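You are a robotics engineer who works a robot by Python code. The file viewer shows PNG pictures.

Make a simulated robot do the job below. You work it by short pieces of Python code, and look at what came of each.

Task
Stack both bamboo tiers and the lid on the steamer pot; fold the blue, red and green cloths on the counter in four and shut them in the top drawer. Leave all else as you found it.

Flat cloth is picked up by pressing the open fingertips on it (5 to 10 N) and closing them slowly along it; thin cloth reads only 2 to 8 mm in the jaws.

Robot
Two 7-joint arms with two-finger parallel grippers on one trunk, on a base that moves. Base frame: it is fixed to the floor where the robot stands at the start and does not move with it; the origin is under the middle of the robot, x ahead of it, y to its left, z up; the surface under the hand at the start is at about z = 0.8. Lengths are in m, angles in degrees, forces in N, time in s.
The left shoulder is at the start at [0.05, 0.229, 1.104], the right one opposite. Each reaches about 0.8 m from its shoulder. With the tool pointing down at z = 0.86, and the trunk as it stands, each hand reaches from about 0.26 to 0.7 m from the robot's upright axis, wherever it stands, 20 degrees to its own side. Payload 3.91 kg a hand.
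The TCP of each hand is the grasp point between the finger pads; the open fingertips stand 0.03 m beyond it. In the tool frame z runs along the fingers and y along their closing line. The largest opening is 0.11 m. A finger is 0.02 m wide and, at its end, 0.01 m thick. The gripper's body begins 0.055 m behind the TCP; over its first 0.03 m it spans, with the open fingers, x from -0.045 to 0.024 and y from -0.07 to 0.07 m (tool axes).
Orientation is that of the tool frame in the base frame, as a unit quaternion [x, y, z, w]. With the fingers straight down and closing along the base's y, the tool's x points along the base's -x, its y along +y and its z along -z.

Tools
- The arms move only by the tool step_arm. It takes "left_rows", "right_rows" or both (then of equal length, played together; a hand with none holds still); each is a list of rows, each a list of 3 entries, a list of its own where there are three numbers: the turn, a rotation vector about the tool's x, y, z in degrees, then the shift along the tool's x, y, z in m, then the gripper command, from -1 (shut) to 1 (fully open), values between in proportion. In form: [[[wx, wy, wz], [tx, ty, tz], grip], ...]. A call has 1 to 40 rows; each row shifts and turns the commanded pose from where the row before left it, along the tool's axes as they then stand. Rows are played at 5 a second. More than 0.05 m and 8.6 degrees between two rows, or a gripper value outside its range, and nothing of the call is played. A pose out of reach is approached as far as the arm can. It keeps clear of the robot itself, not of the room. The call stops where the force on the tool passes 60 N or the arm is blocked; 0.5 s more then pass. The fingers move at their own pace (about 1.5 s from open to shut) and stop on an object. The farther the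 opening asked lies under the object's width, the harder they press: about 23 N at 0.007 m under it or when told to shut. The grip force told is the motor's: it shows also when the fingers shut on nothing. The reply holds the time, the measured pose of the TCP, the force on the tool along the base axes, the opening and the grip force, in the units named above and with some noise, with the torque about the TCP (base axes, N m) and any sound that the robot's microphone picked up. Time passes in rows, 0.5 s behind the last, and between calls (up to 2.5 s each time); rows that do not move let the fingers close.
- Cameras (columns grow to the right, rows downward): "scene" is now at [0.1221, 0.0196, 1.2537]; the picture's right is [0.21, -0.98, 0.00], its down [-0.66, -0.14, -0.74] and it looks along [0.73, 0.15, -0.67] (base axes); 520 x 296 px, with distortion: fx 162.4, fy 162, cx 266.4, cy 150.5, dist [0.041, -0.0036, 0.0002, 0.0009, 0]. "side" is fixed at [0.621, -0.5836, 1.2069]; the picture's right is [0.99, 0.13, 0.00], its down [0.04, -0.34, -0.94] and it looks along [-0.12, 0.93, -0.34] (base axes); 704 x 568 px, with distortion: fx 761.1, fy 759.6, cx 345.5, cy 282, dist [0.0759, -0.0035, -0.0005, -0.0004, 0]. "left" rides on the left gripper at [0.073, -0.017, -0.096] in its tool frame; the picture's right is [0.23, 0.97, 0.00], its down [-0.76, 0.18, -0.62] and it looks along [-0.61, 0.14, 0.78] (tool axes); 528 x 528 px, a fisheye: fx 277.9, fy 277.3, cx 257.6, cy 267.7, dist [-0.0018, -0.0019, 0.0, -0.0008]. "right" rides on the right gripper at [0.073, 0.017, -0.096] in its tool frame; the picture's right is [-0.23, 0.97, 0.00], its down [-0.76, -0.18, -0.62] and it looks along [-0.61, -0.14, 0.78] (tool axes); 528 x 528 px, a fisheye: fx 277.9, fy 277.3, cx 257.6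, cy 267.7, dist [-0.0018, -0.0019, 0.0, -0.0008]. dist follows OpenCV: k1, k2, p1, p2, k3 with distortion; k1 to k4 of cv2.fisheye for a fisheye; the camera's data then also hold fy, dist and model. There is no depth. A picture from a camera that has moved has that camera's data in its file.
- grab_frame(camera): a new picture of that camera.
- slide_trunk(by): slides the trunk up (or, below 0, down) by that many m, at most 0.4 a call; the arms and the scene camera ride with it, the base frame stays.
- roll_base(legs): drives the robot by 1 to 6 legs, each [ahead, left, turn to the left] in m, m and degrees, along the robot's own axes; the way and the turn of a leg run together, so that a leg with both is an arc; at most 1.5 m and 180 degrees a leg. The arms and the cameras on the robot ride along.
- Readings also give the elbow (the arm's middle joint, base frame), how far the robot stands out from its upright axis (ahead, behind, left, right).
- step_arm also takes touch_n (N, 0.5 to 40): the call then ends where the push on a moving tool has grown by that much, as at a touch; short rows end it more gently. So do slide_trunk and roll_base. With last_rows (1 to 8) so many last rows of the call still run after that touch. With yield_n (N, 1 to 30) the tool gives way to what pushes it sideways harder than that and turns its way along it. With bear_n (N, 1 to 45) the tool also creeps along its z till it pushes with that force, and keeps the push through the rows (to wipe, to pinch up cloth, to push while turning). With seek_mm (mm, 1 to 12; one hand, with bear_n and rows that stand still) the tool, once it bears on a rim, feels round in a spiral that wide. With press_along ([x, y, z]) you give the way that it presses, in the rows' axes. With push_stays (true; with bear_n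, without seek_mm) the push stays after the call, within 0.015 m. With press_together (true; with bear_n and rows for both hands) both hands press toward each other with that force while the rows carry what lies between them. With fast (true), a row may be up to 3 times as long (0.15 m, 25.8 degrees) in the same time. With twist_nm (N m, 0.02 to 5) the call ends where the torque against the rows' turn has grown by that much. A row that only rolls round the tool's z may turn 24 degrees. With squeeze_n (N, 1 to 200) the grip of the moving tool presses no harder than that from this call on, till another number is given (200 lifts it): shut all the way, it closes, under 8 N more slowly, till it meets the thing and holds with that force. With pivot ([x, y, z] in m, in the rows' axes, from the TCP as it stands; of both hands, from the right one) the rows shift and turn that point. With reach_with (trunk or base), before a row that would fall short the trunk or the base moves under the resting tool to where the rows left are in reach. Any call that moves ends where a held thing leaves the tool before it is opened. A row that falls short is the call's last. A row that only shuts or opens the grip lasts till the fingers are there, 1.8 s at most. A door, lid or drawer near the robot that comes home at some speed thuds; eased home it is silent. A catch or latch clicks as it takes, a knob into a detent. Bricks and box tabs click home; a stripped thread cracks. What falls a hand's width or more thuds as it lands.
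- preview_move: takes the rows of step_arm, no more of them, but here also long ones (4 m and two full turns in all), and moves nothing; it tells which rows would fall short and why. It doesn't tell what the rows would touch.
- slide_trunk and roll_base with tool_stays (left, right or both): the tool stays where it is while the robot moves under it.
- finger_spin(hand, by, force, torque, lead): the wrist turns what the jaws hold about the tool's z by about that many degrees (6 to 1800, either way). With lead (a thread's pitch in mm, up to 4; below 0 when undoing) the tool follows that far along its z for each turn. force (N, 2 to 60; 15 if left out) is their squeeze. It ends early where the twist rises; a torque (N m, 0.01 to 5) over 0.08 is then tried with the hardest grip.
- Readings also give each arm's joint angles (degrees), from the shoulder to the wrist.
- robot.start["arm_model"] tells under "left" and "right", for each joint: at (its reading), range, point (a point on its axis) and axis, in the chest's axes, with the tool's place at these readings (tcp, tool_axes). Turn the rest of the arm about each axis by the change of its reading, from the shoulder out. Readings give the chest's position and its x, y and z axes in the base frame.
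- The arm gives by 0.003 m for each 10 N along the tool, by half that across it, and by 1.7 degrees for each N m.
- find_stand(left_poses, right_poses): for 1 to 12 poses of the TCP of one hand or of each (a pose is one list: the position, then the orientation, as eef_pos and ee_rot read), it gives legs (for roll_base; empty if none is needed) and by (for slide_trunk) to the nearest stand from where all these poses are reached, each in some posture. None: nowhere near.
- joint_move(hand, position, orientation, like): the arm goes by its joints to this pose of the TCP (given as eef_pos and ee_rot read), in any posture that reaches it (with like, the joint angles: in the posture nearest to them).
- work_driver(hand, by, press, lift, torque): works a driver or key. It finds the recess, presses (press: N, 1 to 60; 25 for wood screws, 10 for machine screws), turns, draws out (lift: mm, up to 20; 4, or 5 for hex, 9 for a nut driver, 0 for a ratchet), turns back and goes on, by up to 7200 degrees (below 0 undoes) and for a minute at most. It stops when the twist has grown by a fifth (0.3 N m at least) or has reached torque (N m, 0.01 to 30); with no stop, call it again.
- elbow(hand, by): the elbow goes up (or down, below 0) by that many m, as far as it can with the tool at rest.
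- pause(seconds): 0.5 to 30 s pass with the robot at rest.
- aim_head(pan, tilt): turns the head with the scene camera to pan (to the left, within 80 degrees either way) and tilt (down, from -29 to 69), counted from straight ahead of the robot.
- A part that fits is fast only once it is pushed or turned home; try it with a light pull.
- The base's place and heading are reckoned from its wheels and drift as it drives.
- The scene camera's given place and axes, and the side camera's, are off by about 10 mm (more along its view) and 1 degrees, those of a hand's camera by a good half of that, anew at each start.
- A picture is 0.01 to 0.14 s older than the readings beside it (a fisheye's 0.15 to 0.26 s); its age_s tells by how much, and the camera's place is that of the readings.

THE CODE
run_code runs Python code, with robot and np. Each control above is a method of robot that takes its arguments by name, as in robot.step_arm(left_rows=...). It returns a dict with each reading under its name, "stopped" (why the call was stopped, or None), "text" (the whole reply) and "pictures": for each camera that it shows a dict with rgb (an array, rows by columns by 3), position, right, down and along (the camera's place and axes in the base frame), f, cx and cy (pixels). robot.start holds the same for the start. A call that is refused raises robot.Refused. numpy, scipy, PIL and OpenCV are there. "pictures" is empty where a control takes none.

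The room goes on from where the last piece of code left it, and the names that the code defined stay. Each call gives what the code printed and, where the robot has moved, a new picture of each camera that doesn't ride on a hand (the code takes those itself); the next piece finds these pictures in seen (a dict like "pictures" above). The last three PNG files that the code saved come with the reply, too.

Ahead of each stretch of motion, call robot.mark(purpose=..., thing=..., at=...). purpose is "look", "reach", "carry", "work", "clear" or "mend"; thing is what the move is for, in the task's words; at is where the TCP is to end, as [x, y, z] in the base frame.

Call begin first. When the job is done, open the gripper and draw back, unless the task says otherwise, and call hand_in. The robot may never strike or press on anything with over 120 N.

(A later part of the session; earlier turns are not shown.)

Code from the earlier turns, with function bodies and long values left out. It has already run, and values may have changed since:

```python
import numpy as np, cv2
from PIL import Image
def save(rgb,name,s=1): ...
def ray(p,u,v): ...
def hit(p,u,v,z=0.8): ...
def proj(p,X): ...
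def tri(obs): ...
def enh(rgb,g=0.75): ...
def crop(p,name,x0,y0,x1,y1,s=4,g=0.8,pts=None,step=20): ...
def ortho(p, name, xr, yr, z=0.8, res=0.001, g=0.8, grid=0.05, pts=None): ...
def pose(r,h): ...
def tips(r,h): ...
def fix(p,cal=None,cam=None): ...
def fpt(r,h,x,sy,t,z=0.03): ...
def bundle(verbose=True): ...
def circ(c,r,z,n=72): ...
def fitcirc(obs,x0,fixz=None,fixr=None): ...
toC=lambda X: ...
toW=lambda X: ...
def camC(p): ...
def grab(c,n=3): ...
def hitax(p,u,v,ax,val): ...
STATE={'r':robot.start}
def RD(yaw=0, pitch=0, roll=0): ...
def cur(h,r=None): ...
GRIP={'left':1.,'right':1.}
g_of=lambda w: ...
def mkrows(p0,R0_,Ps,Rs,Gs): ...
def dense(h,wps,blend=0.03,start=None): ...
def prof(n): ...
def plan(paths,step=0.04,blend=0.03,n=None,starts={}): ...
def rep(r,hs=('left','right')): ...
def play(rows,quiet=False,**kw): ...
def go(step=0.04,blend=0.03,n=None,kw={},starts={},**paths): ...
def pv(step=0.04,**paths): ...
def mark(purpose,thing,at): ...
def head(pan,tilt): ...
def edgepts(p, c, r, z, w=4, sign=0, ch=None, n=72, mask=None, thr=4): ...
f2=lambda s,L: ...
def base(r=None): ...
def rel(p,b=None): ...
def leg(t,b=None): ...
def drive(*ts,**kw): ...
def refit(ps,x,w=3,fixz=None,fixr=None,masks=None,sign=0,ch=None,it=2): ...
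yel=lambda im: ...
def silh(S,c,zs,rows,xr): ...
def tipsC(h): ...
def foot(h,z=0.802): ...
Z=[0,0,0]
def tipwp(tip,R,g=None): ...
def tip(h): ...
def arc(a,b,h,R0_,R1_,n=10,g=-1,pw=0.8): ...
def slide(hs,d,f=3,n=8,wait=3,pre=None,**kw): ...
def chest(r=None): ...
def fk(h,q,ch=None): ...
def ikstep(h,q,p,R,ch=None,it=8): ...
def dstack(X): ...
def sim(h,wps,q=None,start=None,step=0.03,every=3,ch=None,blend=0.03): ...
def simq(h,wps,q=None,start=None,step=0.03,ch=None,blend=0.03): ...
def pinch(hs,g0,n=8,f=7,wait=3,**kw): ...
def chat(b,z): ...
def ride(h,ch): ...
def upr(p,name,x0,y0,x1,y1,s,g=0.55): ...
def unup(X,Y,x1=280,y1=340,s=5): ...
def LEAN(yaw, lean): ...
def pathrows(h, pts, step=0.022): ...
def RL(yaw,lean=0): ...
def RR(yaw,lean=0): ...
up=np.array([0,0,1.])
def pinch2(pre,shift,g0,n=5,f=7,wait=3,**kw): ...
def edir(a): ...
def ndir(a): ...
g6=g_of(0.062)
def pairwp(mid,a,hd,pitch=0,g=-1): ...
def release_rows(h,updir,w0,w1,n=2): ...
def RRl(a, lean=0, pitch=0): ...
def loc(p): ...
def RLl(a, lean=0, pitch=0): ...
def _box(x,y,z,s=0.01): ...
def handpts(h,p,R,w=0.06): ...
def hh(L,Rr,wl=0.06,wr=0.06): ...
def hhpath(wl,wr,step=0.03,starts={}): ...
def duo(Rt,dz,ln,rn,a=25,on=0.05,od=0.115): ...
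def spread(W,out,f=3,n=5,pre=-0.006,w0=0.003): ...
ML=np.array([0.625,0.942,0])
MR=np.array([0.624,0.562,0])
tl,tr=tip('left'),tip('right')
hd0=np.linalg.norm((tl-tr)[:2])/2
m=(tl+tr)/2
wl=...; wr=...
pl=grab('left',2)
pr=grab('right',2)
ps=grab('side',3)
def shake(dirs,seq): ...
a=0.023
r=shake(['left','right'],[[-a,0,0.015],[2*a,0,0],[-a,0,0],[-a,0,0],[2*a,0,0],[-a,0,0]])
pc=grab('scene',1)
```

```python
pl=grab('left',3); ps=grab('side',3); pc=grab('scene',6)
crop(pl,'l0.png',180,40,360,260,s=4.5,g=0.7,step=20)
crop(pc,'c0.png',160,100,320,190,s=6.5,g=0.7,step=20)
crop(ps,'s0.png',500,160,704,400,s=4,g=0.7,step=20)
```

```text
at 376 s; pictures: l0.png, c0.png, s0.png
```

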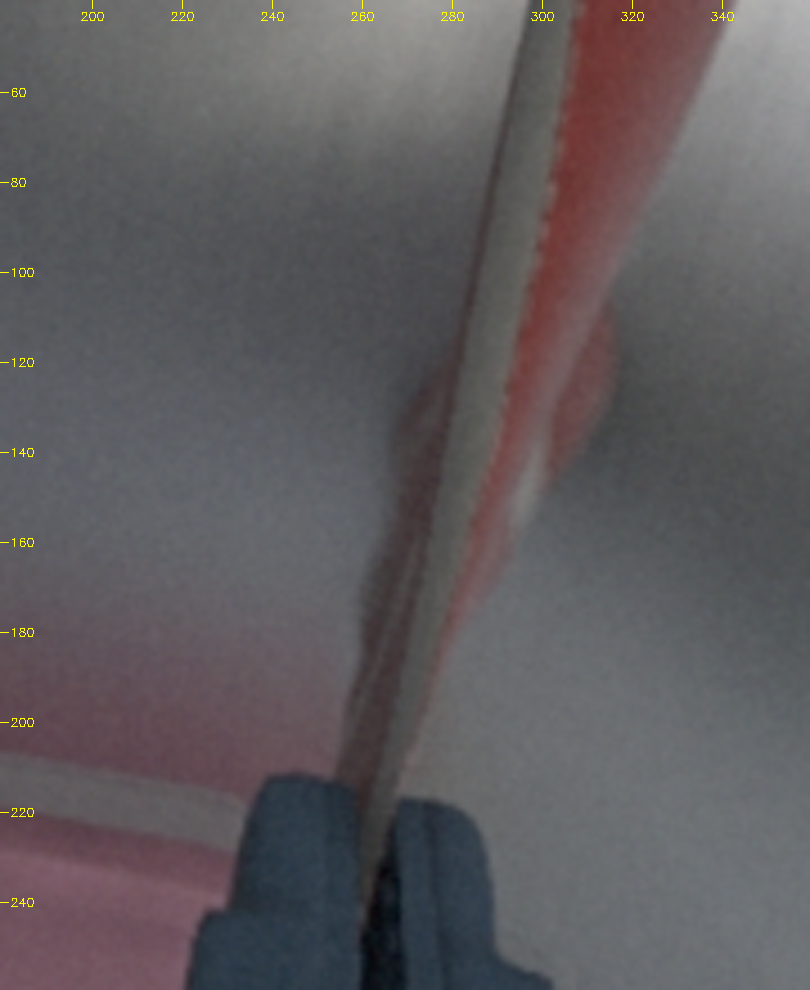

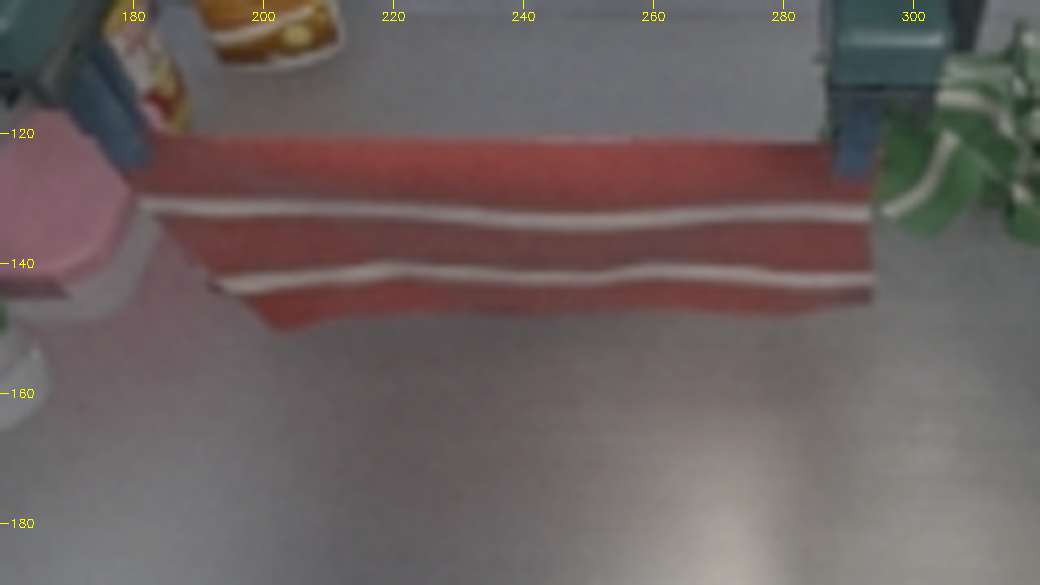

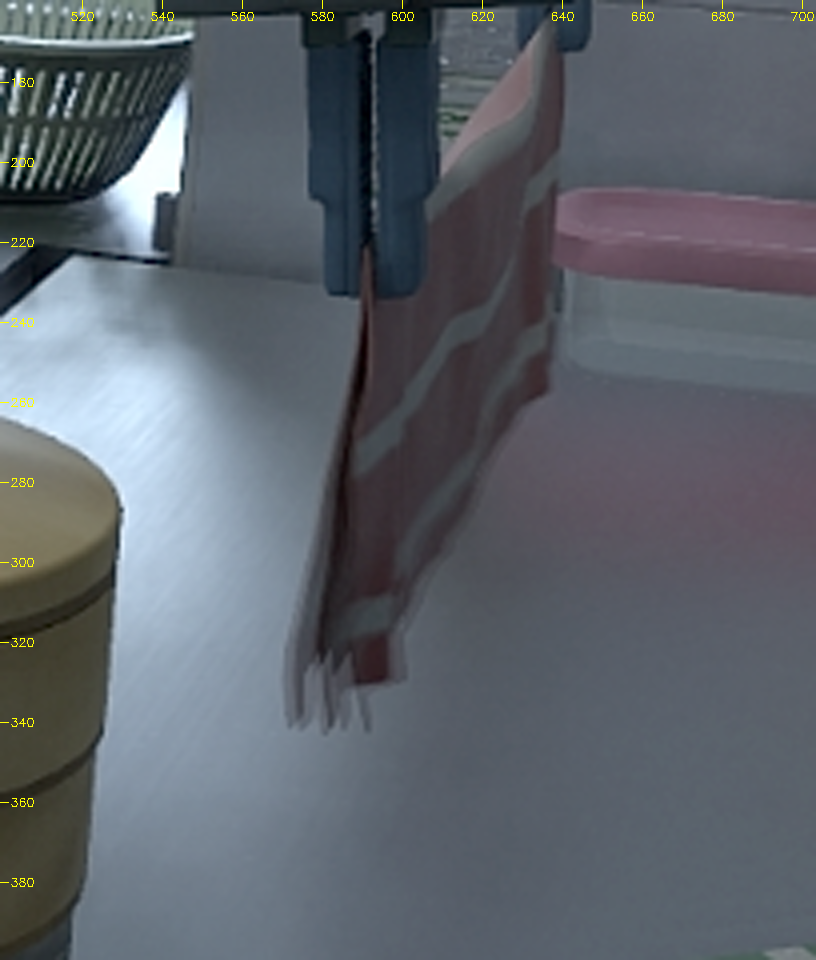

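```python
pl=grab('left',2); pc=grab('scene',4); T0=tip('left'); print(T0)
crop(pl,'l0.png',200,0,380,240,s=4.2,g=0.7,step=20)
for nm,px,py in [('near bulge',316,120),('near2',305,148),('far',267,135),('far corner',260,175)]: print(nm,np.round(hit(pl,px,py,0.836)-T0,3))
print(tri([(pl,316,120),(pc,203,150)]))
```

```text
[0.64905993 0.94522644 0.96117387]
near bulge [-0.025 -0.05  -0.125]
near2 [-0.023 -0.023 -0.125]
far [ 0.012 -0.025 -0.125]
far corner [ 0.008  0.013 -0.125]
(array([0.62492576, 0.89437741, 0.84242345]), [array([0., 0.]), array([ 0., -0.])])
at 379 s; pictures: l0.png
```

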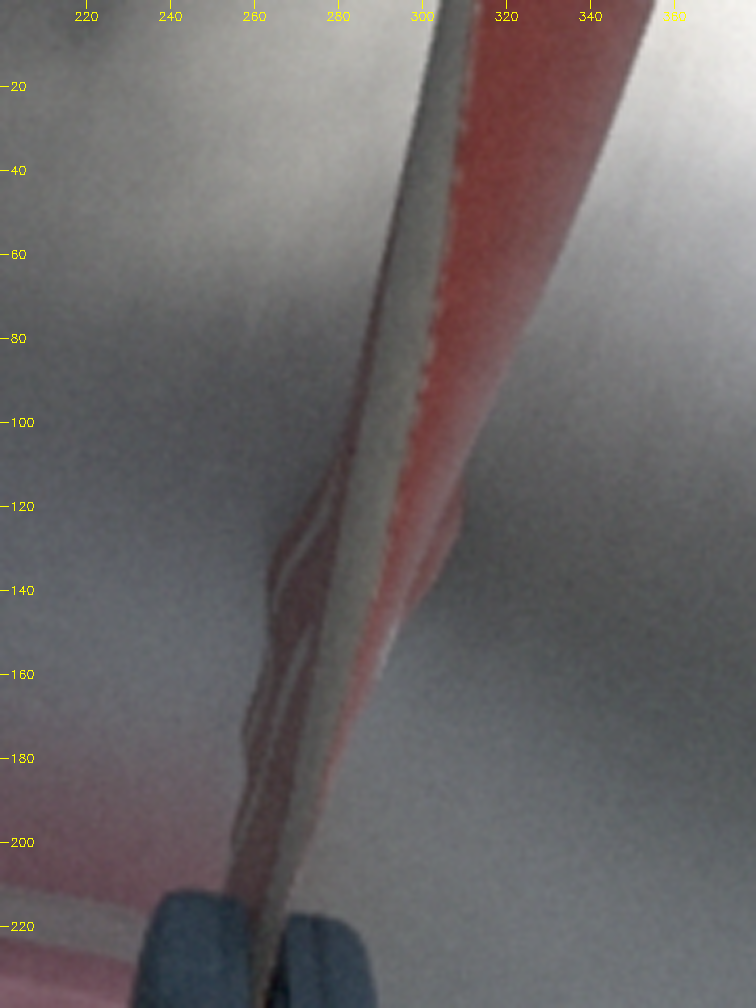

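```python
tl,tr=tip('left'),tip('right')
def RLf(roll,pitch=6): return RD(90,pitch,roll)
def RRf(roll,pitch=6): return RD(-90,pitch,roll)
wl=[tipwp(tl+[-0.005,-0.062,0.01],RLf(-38),-1)]; wr=[tipwp(tr+[-0.005,-0.04,0.01],RRf(0),-1)]
rp=pv(left=wl,right=wr,step=0.025); sim('left',wl,every=3); sim('right',wr,every=0)
mark('mend','red cloth',wl[-1][0])
r=go(left=wl,right=wr,step=0.025)
pl=grab('left',1); pc=grab('scene',3); ps=grab('side',1)
crop(pl,'l0.png',160,0,400,260,s=3.8,g=0.7,step=20)
crop(pc,'c0.png',160,90,330,180,s=6.3,g=0.7,step=20)
crop(ps,'s0.png',500,130,704,370,s=4,g=0.7,step=20)
```

```text
11 rows: every row is in reach
3 [0.645 0.934 0.992] elb [0.35 1.04 1.08] q [  60   42  -40   77   67 -102  111] err 0.000 arm-stack 0.545 hand-stack 0.471
6 [0.643 0.918 0.993] elb [0.34 1.04 1.07] q [ 56  42 -33  75  77 -99 108] err 0.000 arm-stack 0.567 hand-stack 0.489
9 [0.642 0.904 0.995] elb [0.34 1.04 1.06] q [ 53  41 -28  71  86 -97 104] err 0.000 arm-stack 0.578 hand-stack 0.483
10 [0.642 0.902 0.995] elb [0.34 1.04 1.05] q [ 52  40 -27  71  87 -97 104] err 0.000 arm-stack 0.579 hand-stack 0.481
left min arm-stack 0.530 hand-stack 0.462 max err 0.000
right min arm-stack 0.152 hand-stack 0.107 max err 0.000
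left p [0.6424 0.9016 0.9946] yaw 90.3 z [ 0.083 -0.619 -0.781] F [-0.   0.1 -0.4] T [-0.03 -0.   -0.02] gap 0.0026 gf 23.3 elb [0.34 1.04 1.05] q [51.9, 39.9, -26.3, 70.6, 86.2, -97.2, 104.0]
right p [0.6419 0.5178 1.0022] yaw -89.9 z [ 0.104  0.003 -0.995] F [-0.1  0.6 -0.3] T [-0.06 -0.    0.01] gap 0.0033 gf 2.7 elb [0.43 0.28 1.19] q [90.5, 23.0, -90.3, 77.7, -94.3, 86.4, -35.2]
t 381.3 stopped None base [0.089 0.611] 0.4 chest z 1.1884
  >> left joints allow a turn about the tool's z of: [270.0, -70.0] | right joints allow a turn about the tool's z of: [210.0, -130.0] | stops so far: 1
at 381 s; pictures: scene, side, l0.png, c0.png, s0.png
```

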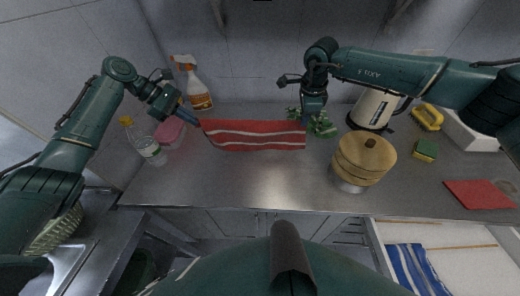

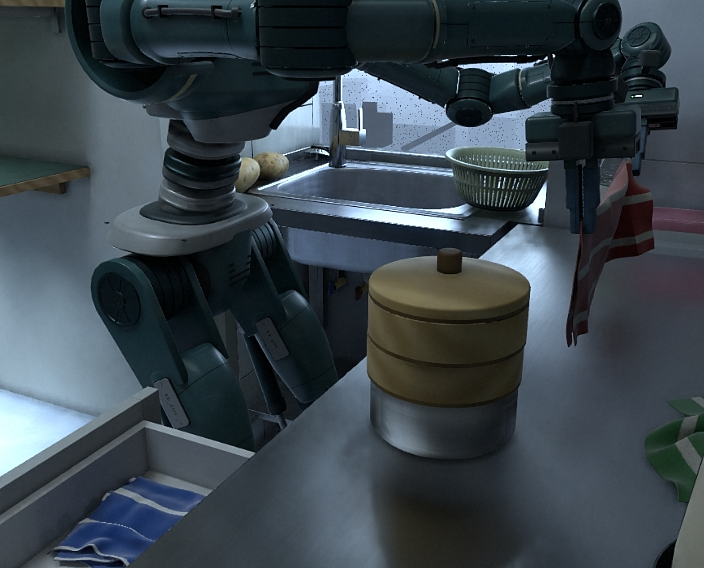

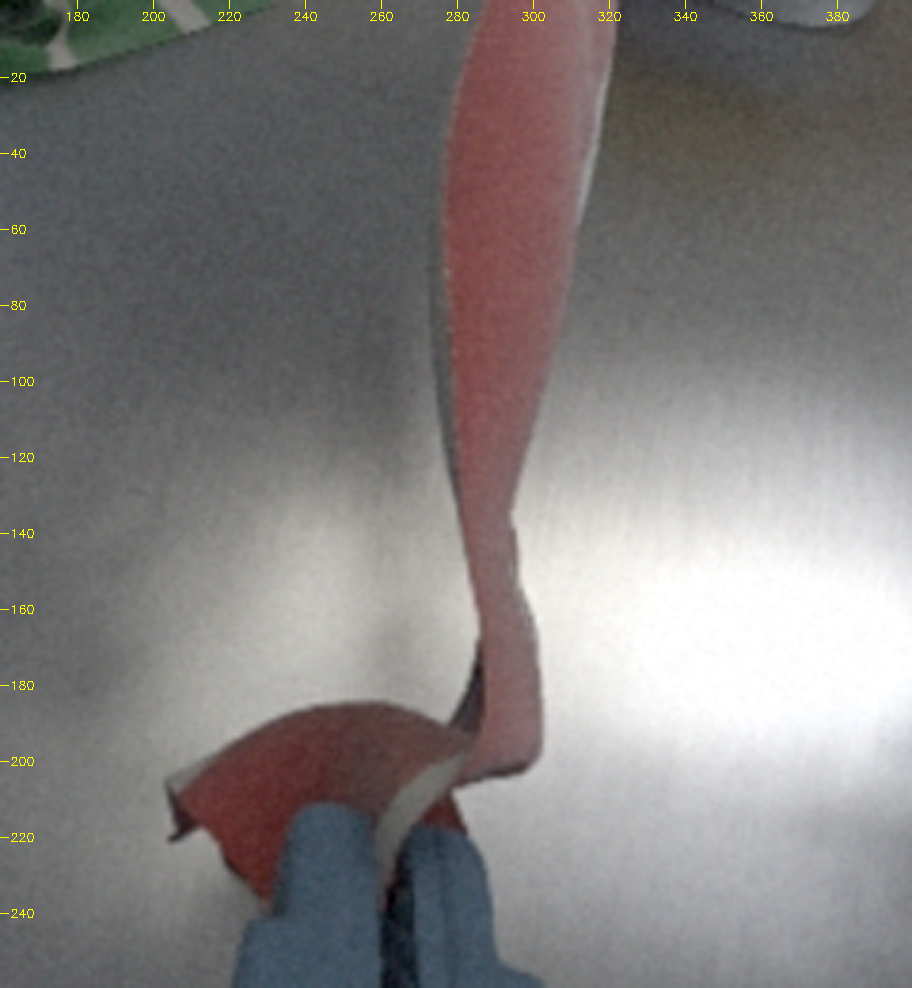

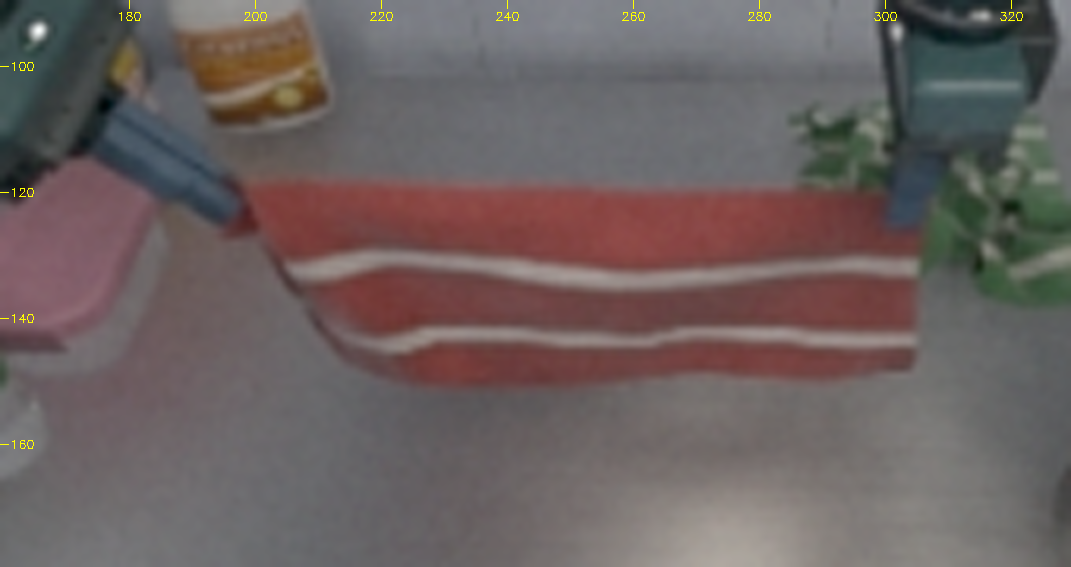

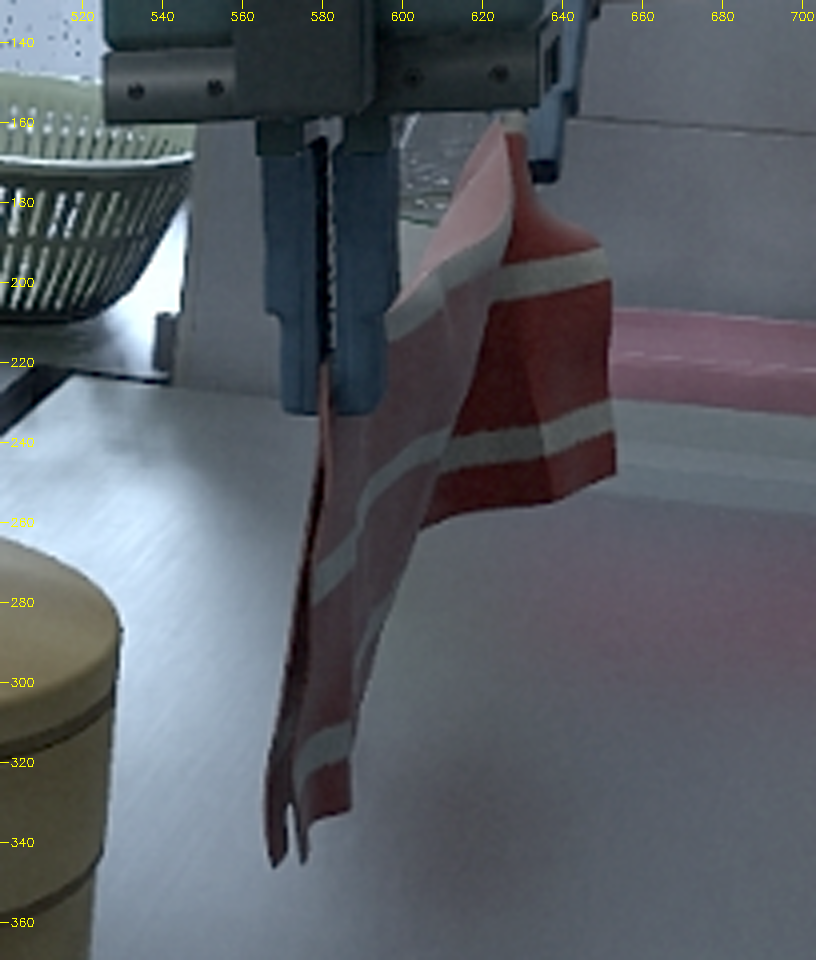

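```python
tl,tr=tip('left'),tip('right')
wl=[tipwp([0.645,0.925,0.97],RLf(8),-1)]; wr=[tipwp([0.645,0.5395,0.97],RRf(0),-1)]
rp=pv(left=wl,right=wr,step=0.03)
mark('mend','red cloth',wl[-1][0])
r=go(left=wl,right=wr,step=0.03)
pl=grab('left',1); pc=grab('scene',3); ps=grab('side',1)
crop(pl,'l0.png',160,0,400,260,s=3.8,g=0.7,step=20)
crop(pc,'c0.png',160,90,330,180,s=6.3,g=0.7,step=20)
```

```text
11 rows: every row is in reach
left p [0.642  0.9208 1.0004] yaw 89.6 z [ 0.107  0.139 -0.984] F [-0.1 -0.4 -0.1] T [ 0.02  0.01 -0.01] gap 0.0026 gf 23.3 elb [0.37 1.03 1.09] q [64.8, 39.3, -49.5, 82.2, 55.7, -108.3, 118.4]
right p [0.6418 0.5395 0.9996] yaw -89.8 z [ 0.105 -0.007 -0.994] F [ 0.2  0.1 -0.1] T [0.01 0.03 0.02] gap 0.0033 gf 2.3 elb [0.44 0.3  1.19] q [90.3, 19.3, -90.6, 75.3, -94.8, 86.6, -33.8]
t 384.6 stopped None base [0.089 0.611] 0.4 chest z 1.1888
  >> left joints allow a turn about the tool's z of: [290.0, -60.0] | right joints allow a turn about the tool's z of: [200.0, -130.0] | stops so far: 1
at 385 s; pictures: scene, side, l0.png, c0.png
```

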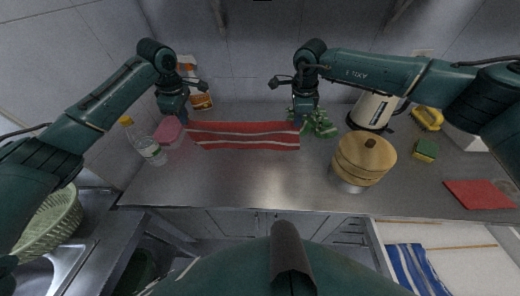

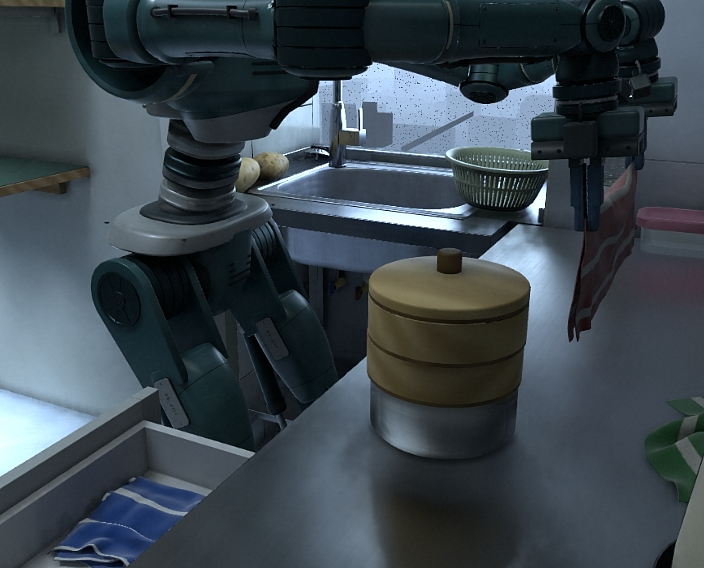

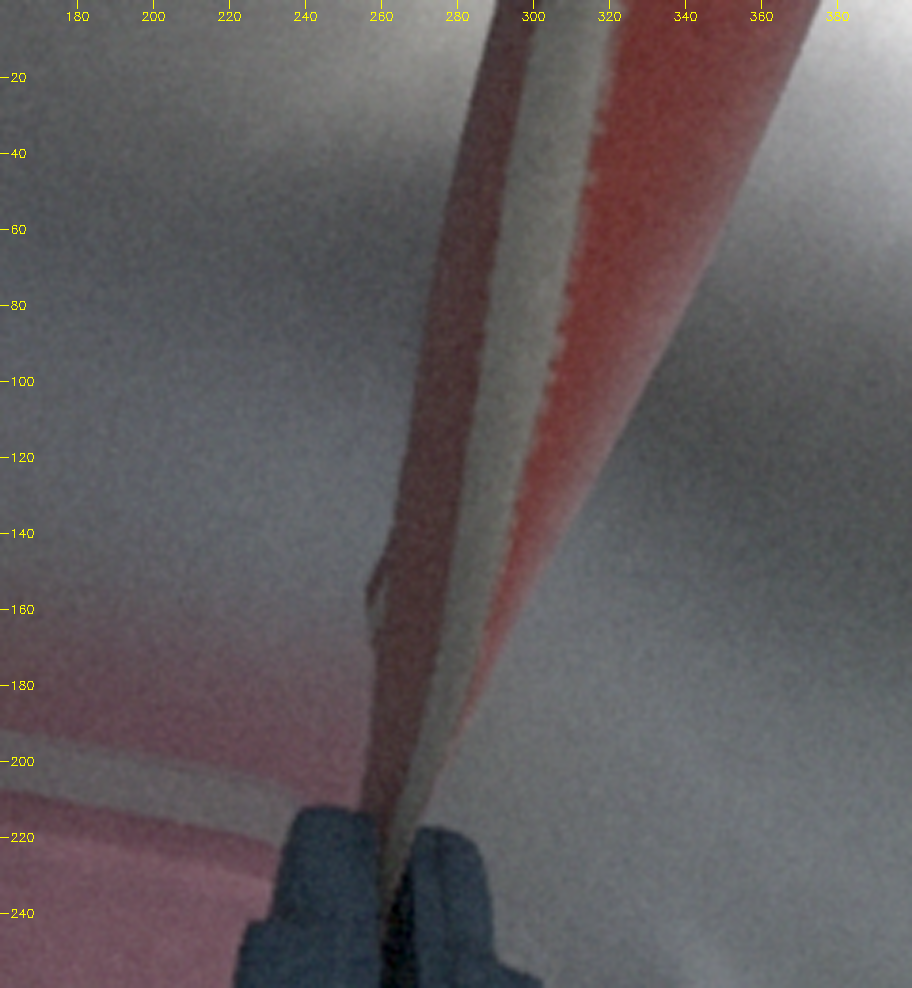

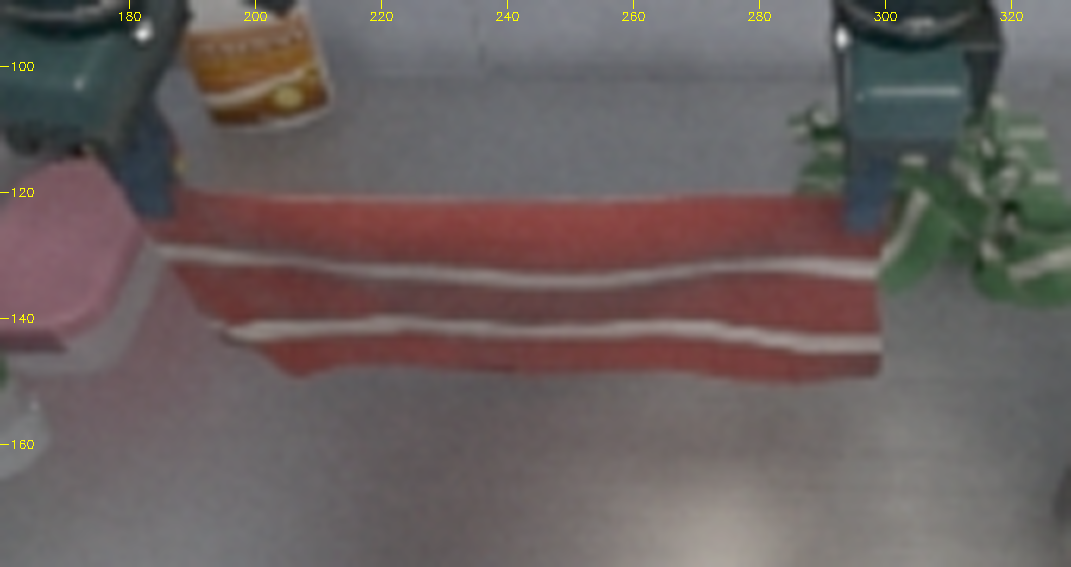

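```python
def relrows(h,seq,turn=None):
    p,R=cur(h); P=p+np.cumsum(np.array(seq,float),axis=0); Rs=np.array([turn if turn is not None else R]*len(seq))
    return mkrows(p,R,P,Rs,np.full(len(seq),GRIP[h]))
seq=np.array([[0,0,0.135],[0,0,-0.135],[0,0,0.135],[0,0,-0.135]])
sl=seq.copy(); sl[0,1]=-0.004; sr=seq.copy(); sr[0,1]=0.004
rows={'left':relrows('left',sl,RLf(0,14)),'right':relrows('right',sr,RRf(0,14))}
print(robot.preview_move(left_rows=rows['left'],right_rows=rows['right'])['text'])
mark('mend','red cloth',cur('left')[0])
r=play(rows,fast=True)
pl=grab('left',1); pc=grab('scene',2); ps=grab('side',1)
crop(pl,'l0.png',160,0,400,260,s=3.8,g=0.7,step=20)
crop(pc,'c0.png',160,90,330,180,s=6.3,g=0.7,step=20)
```

```text
every row is in reach
left p [0.642  0.918  0.9982] yaw 90.4 z [ 0.243  0.003 -0.97 ] F [-0.3 -0.3  0. ] T [ 0.03  0.   -0.02] gap 0.0026 gf 22.7 elb [0.34 1.06 1.09] q [61.9, 45.8, -49.1, 88.9, 61.6, -96.6, 121.3]
right p [0.6425 0.5433 0.9984] yaw -90.5 z [ 0.245  0.    -0.97 ] F [0.3 0.4 0. ] T [-0.04  0.03 -0.01] gap 0.003 gf 2.3 elb [0.43 0.29 1.19] q [90.5, 21.9, -92.0, 83.1, -101.9, 81.5, -27.2]
t 387.1 stopped None base [0.089 0.611] 0.4 chest z 1.1894
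  >> left joints allow a turn about the tool's z of: [300.0, -70.0] | right joints allow a turn about the tool's z of: [200.0, -140.0] | stops so far: 1
at 387 s; pictures: scene, side, l0.png, c0.png
```

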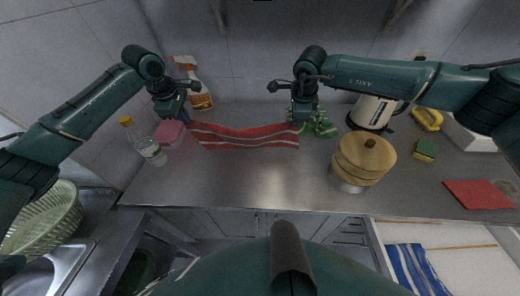

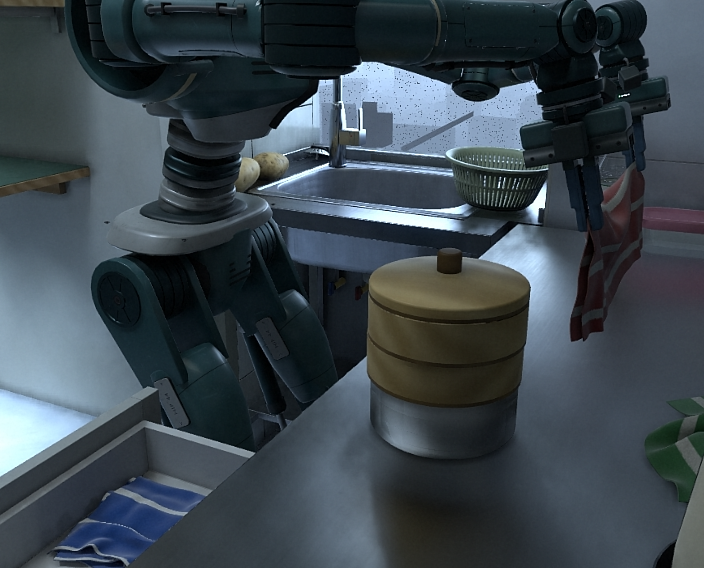

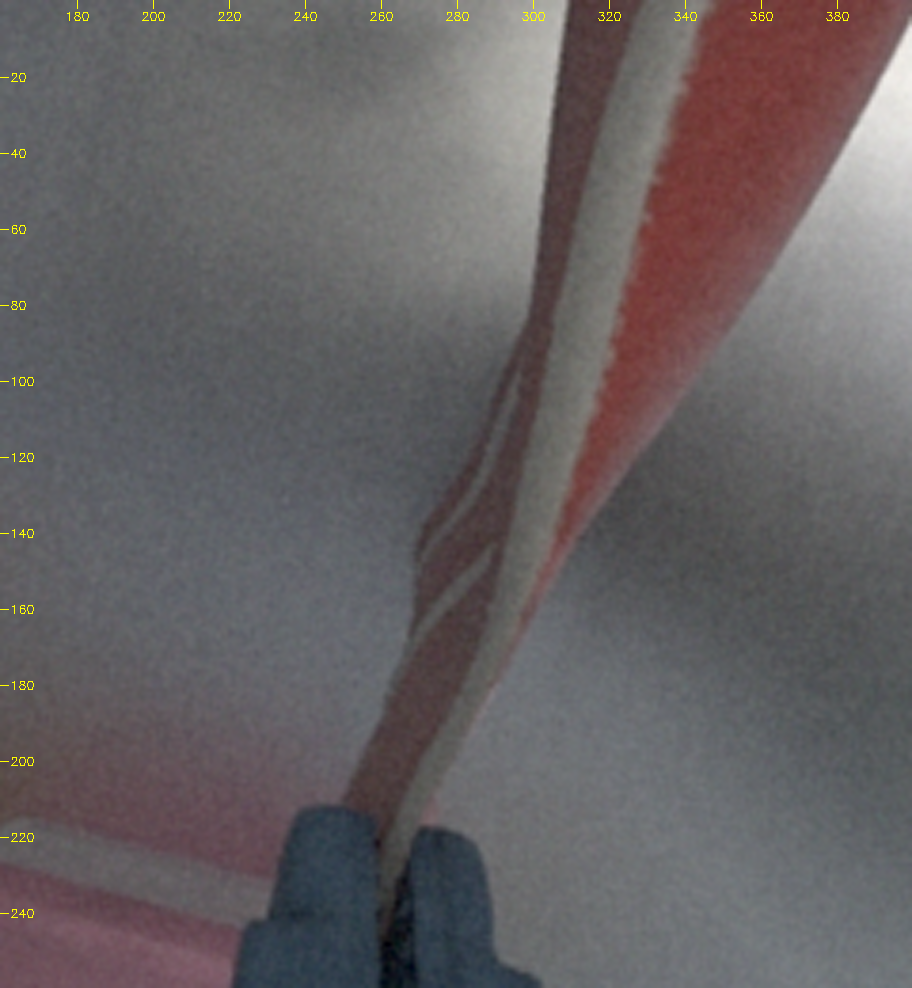

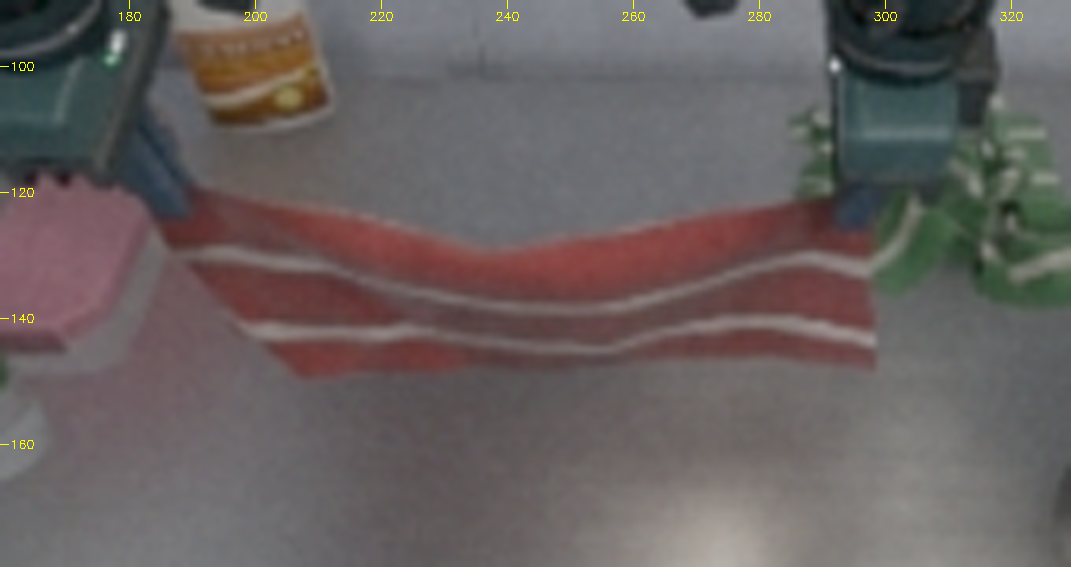

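```python
pl=grab('left',3); pc=grab('scene',8); ps=grab('side',3); T0=tip('left')
pts=np.array([T0+[du,0.017,-dz] for dz in (0.04,0.08,0.13) for du in (0,)])
crop(pc,'c0.png',170,110,240,160,s=14,g=0.7,step=10,pts=pts)
crop(ps,'s0.png',560,150,680,350,s=5,g=0.7,step=20,pts=pts)
crop(pl,'l0.png',220,60,380,260,s=5,g=0.6,step=20,pts=pts)
```

```text
at 388 s; pictures: c0.png, s0.png, l0.png
```

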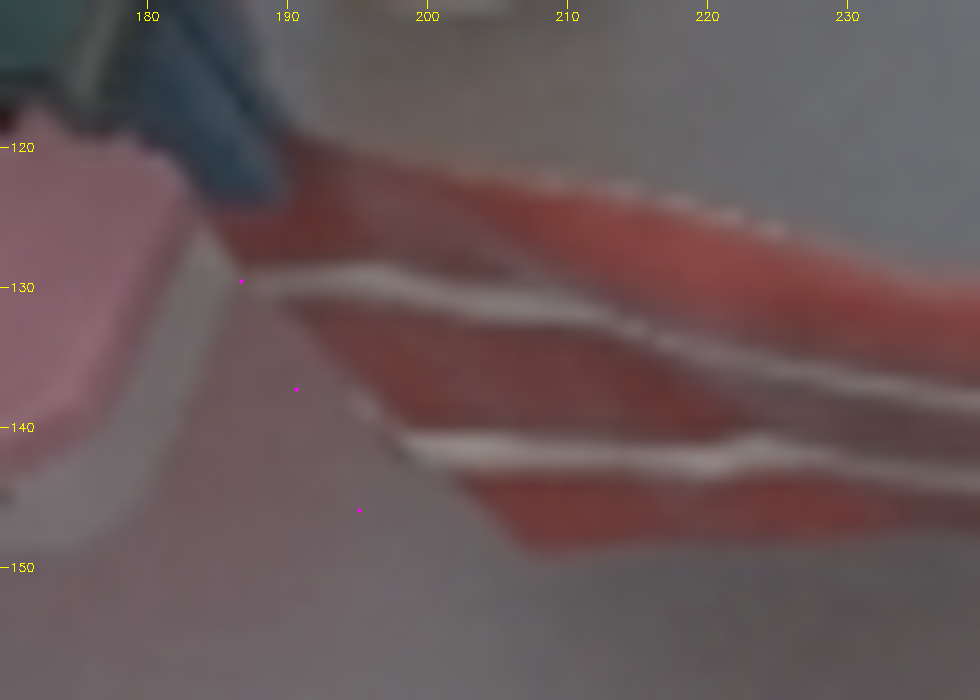

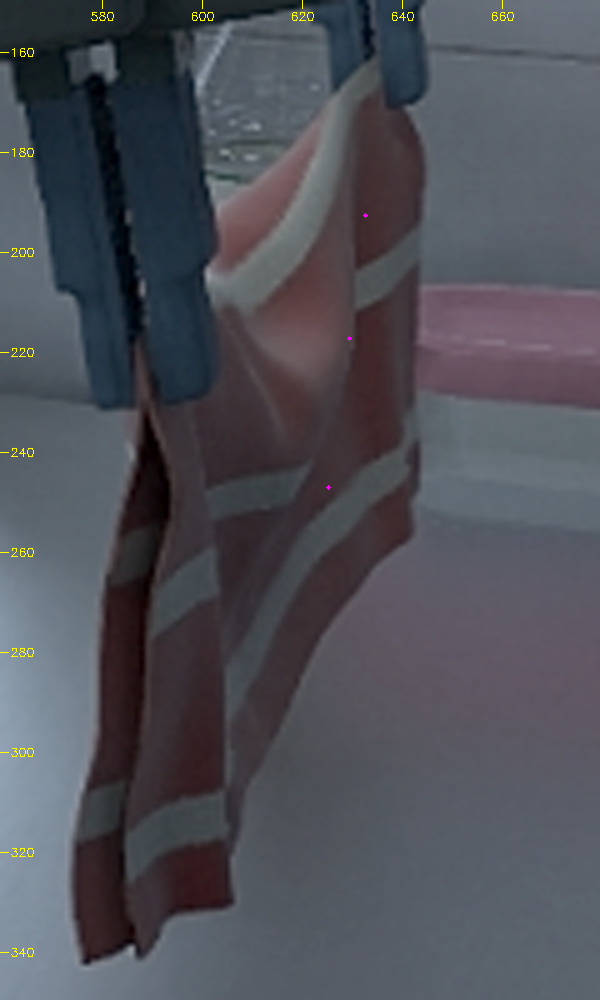

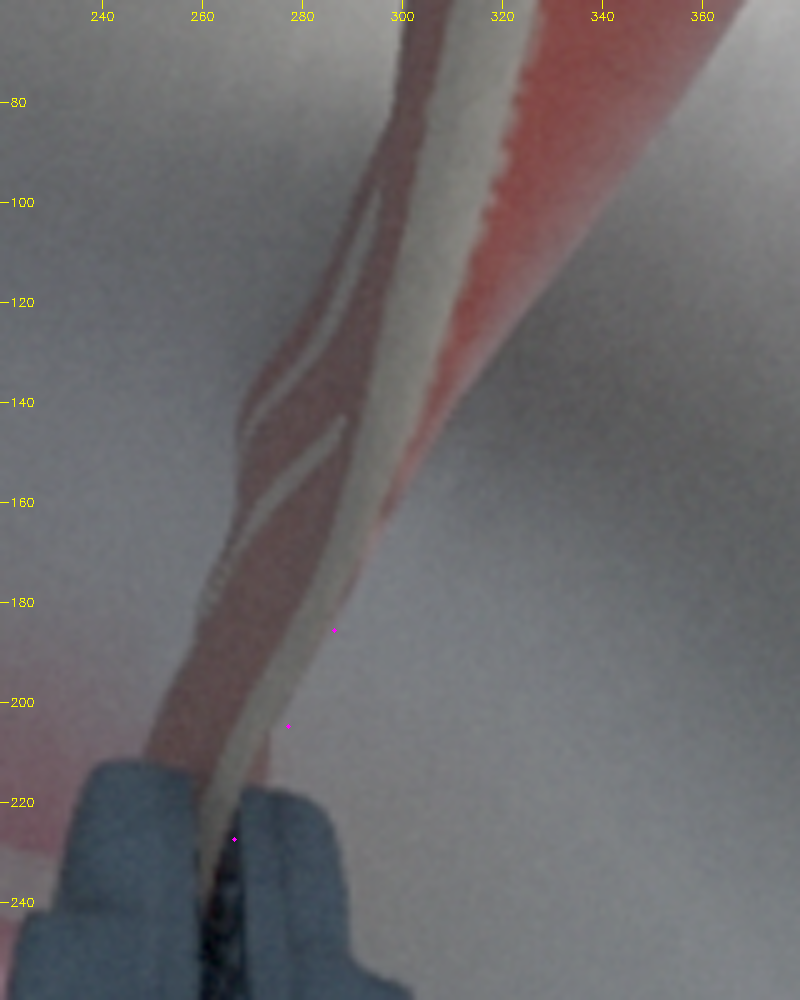

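```python
a=0.06
seq=np.array([[-a-0.02,0,0.015],[2*a,0,0],[-a,0,0],[-a,0,0],[2*a,0,0],[-a+0.02,0,-0.015]])
sl=seq.copy(); sl[0,1]=0.005; sr=seq.copy(); sr[0,1]=-0.004
rows={'left':relrows('left',sl,RLf(0,10)),'right':relrows('right',sr,RRf(0,10))}
print(robot.preview_move(left_rows=rows['left'],right_rows=rows['right'])['text'])
mark('mend','red cloth',cur('left')[0])
r=play(rows,fast=True)
pc=grab('scene',1); crop(pc,'c0.png',160,90,330,180,s=6.3,g=0.7,step=20)
```

```text
every row is in reach
left p [0.6415 0.9224 1.0002] yaw 90.0 z [ 0.175 -0.    -0.985] F [-0.4  0.   0.3] T [-0.   -0.04 -0.02] gap 0.0026 gf 23.3 elb [0.35 1.05 1.09] q [62.9, 43.8, -47.8, 84.8, 62.5, -100.8, 118.4]
right p [0.6419 0.5403 0.9995] yaw -90.0 z [ 0.17   0.003 -0.985] F [0.3 0.3 0.2] T [-0.03  0.05  0.01] gap 0.0026 gf 23.7 elb [0.44 0.29 1.19] q [89.9, 21.0, -90.3, 79.4, -98.3, 84.4, -31.1]
t 391.1 stopped None base [0.089 0.611] 0.4 chest z 1.1889
  >> left joints allow a turn about the tool's z of: [290.0, -60.0] | right joints allow a turn about the tool's z of: [200.0, -140.0] | stops so far: 1
at 391 s; pictures: scene, side, c0.png
```

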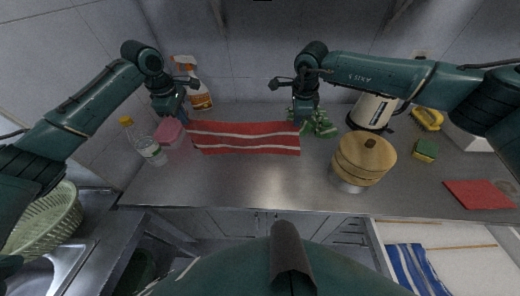

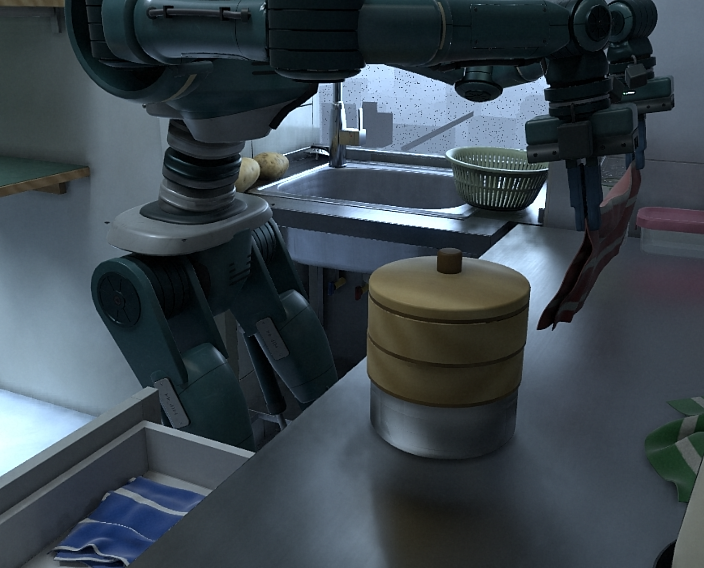

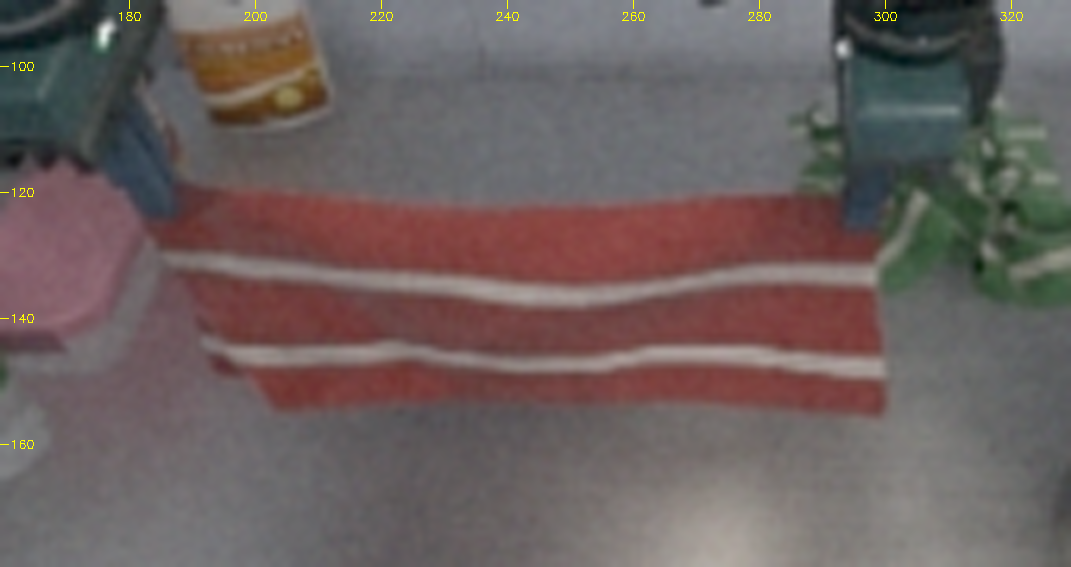

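```python
pl=grab('left',2); pc=grab('scene',6); ps=grab('side',2); T0=tip('left')
pts=np.array([T0+[du,0.017,-dz] for dz in (0.04,0.08,0.13) for du in (0,)])
crop(pc,'c0.png',170,105,320,165,s=7,g=0.7,step=10,pts=pts)
crop(ps,'s0.png',560,150,680,350,s=5,g=0.7,step=20,pts=pts)
crop(pl,'l0.png',220,60,380,260,s=5,g=0.6,step=20,pts=pts)
```

```text
at 393 s; pictures: c0.png, s0.png, l0.png
```

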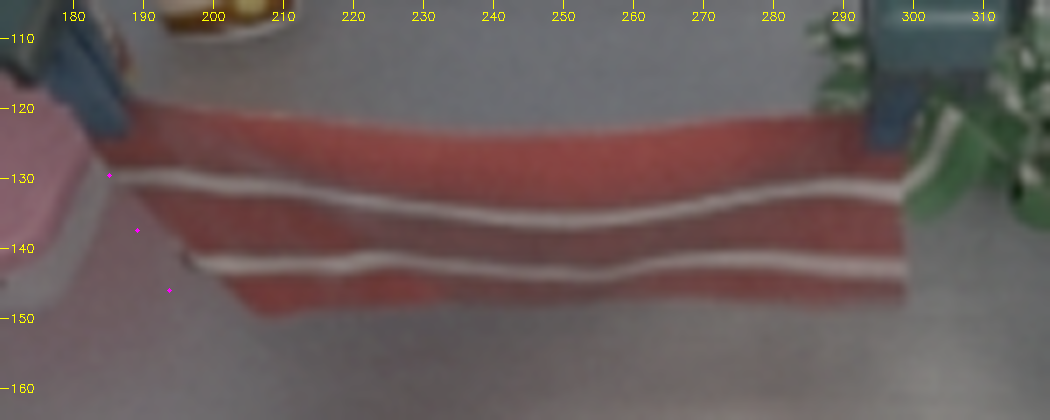

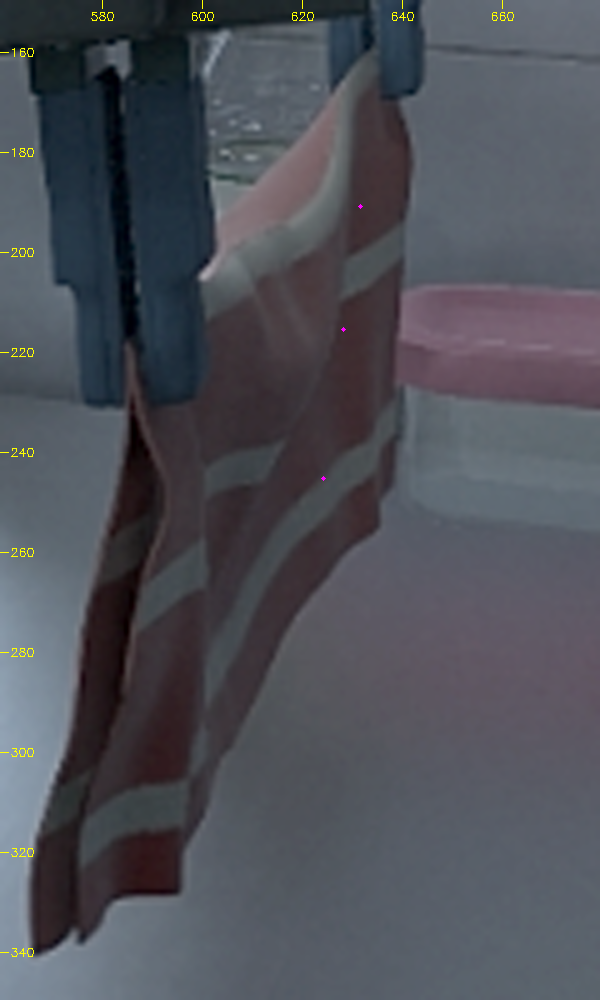

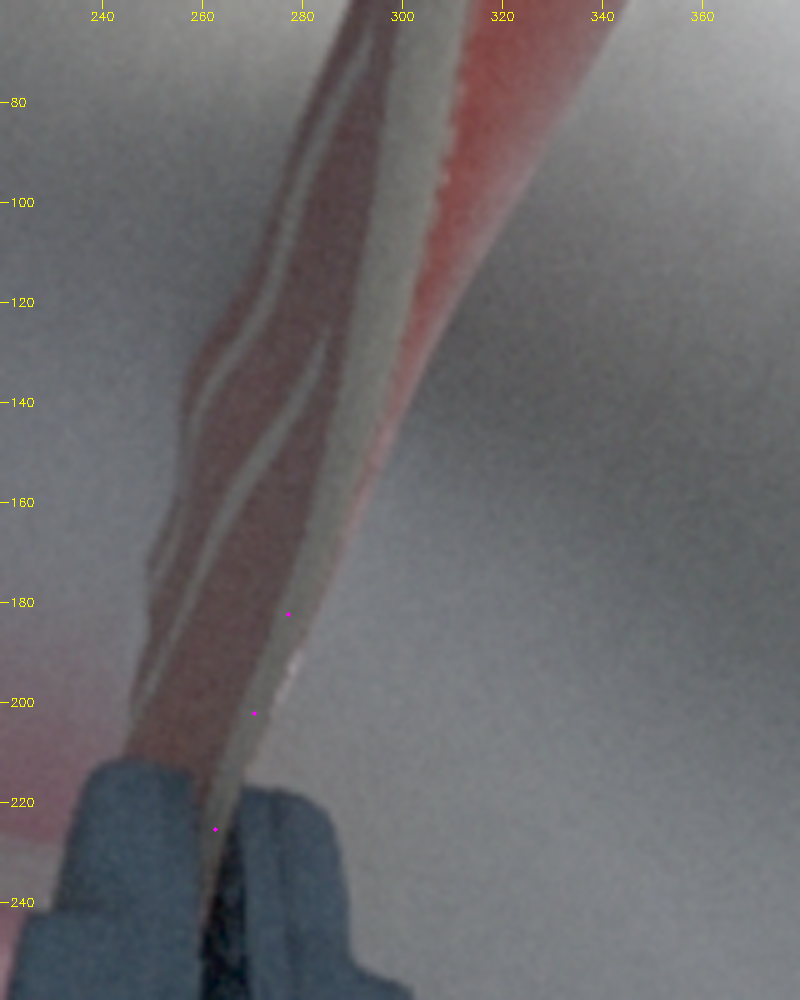

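```python
import inspect
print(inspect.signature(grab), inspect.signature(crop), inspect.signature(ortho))
ps=grab('scene',4); pd=grab('side',4); pl=grab('left',4); pr=grab('right',4)
crop(ps,'a.png',100,40,400,296,3)
im=np.hstack([pl['rgb'],pr['rgb']]); Image.fromarray(im.astype(np.uint8)).resize((1584,792)).save('b.png')
crop(pd,'c.png',100,100,604,568,2)
rep(STATE['r'])
```

```text
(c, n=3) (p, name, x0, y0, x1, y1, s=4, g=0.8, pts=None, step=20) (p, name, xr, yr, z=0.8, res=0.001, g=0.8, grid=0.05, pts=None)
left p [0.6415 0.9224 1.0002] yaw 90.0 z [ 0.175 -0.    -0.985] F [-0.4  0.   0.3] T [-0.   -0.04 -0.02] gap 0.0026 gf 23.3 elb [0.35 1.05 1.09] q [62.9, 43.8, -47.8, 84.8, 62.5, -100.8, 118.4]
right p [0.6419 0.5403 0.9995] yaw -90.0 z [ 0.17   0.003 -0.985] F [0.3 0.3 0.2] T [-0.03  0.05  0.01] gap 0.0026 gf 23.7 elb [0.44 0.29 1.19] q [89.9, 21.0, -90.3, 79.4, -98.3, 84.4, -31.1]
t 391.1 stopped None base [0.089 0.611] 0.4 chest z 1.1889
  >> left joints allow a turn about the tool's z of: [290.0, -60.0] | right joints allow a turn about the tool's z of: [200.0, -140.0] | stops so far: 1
at 395 s; pictures: a.png, b.png, c.png
```

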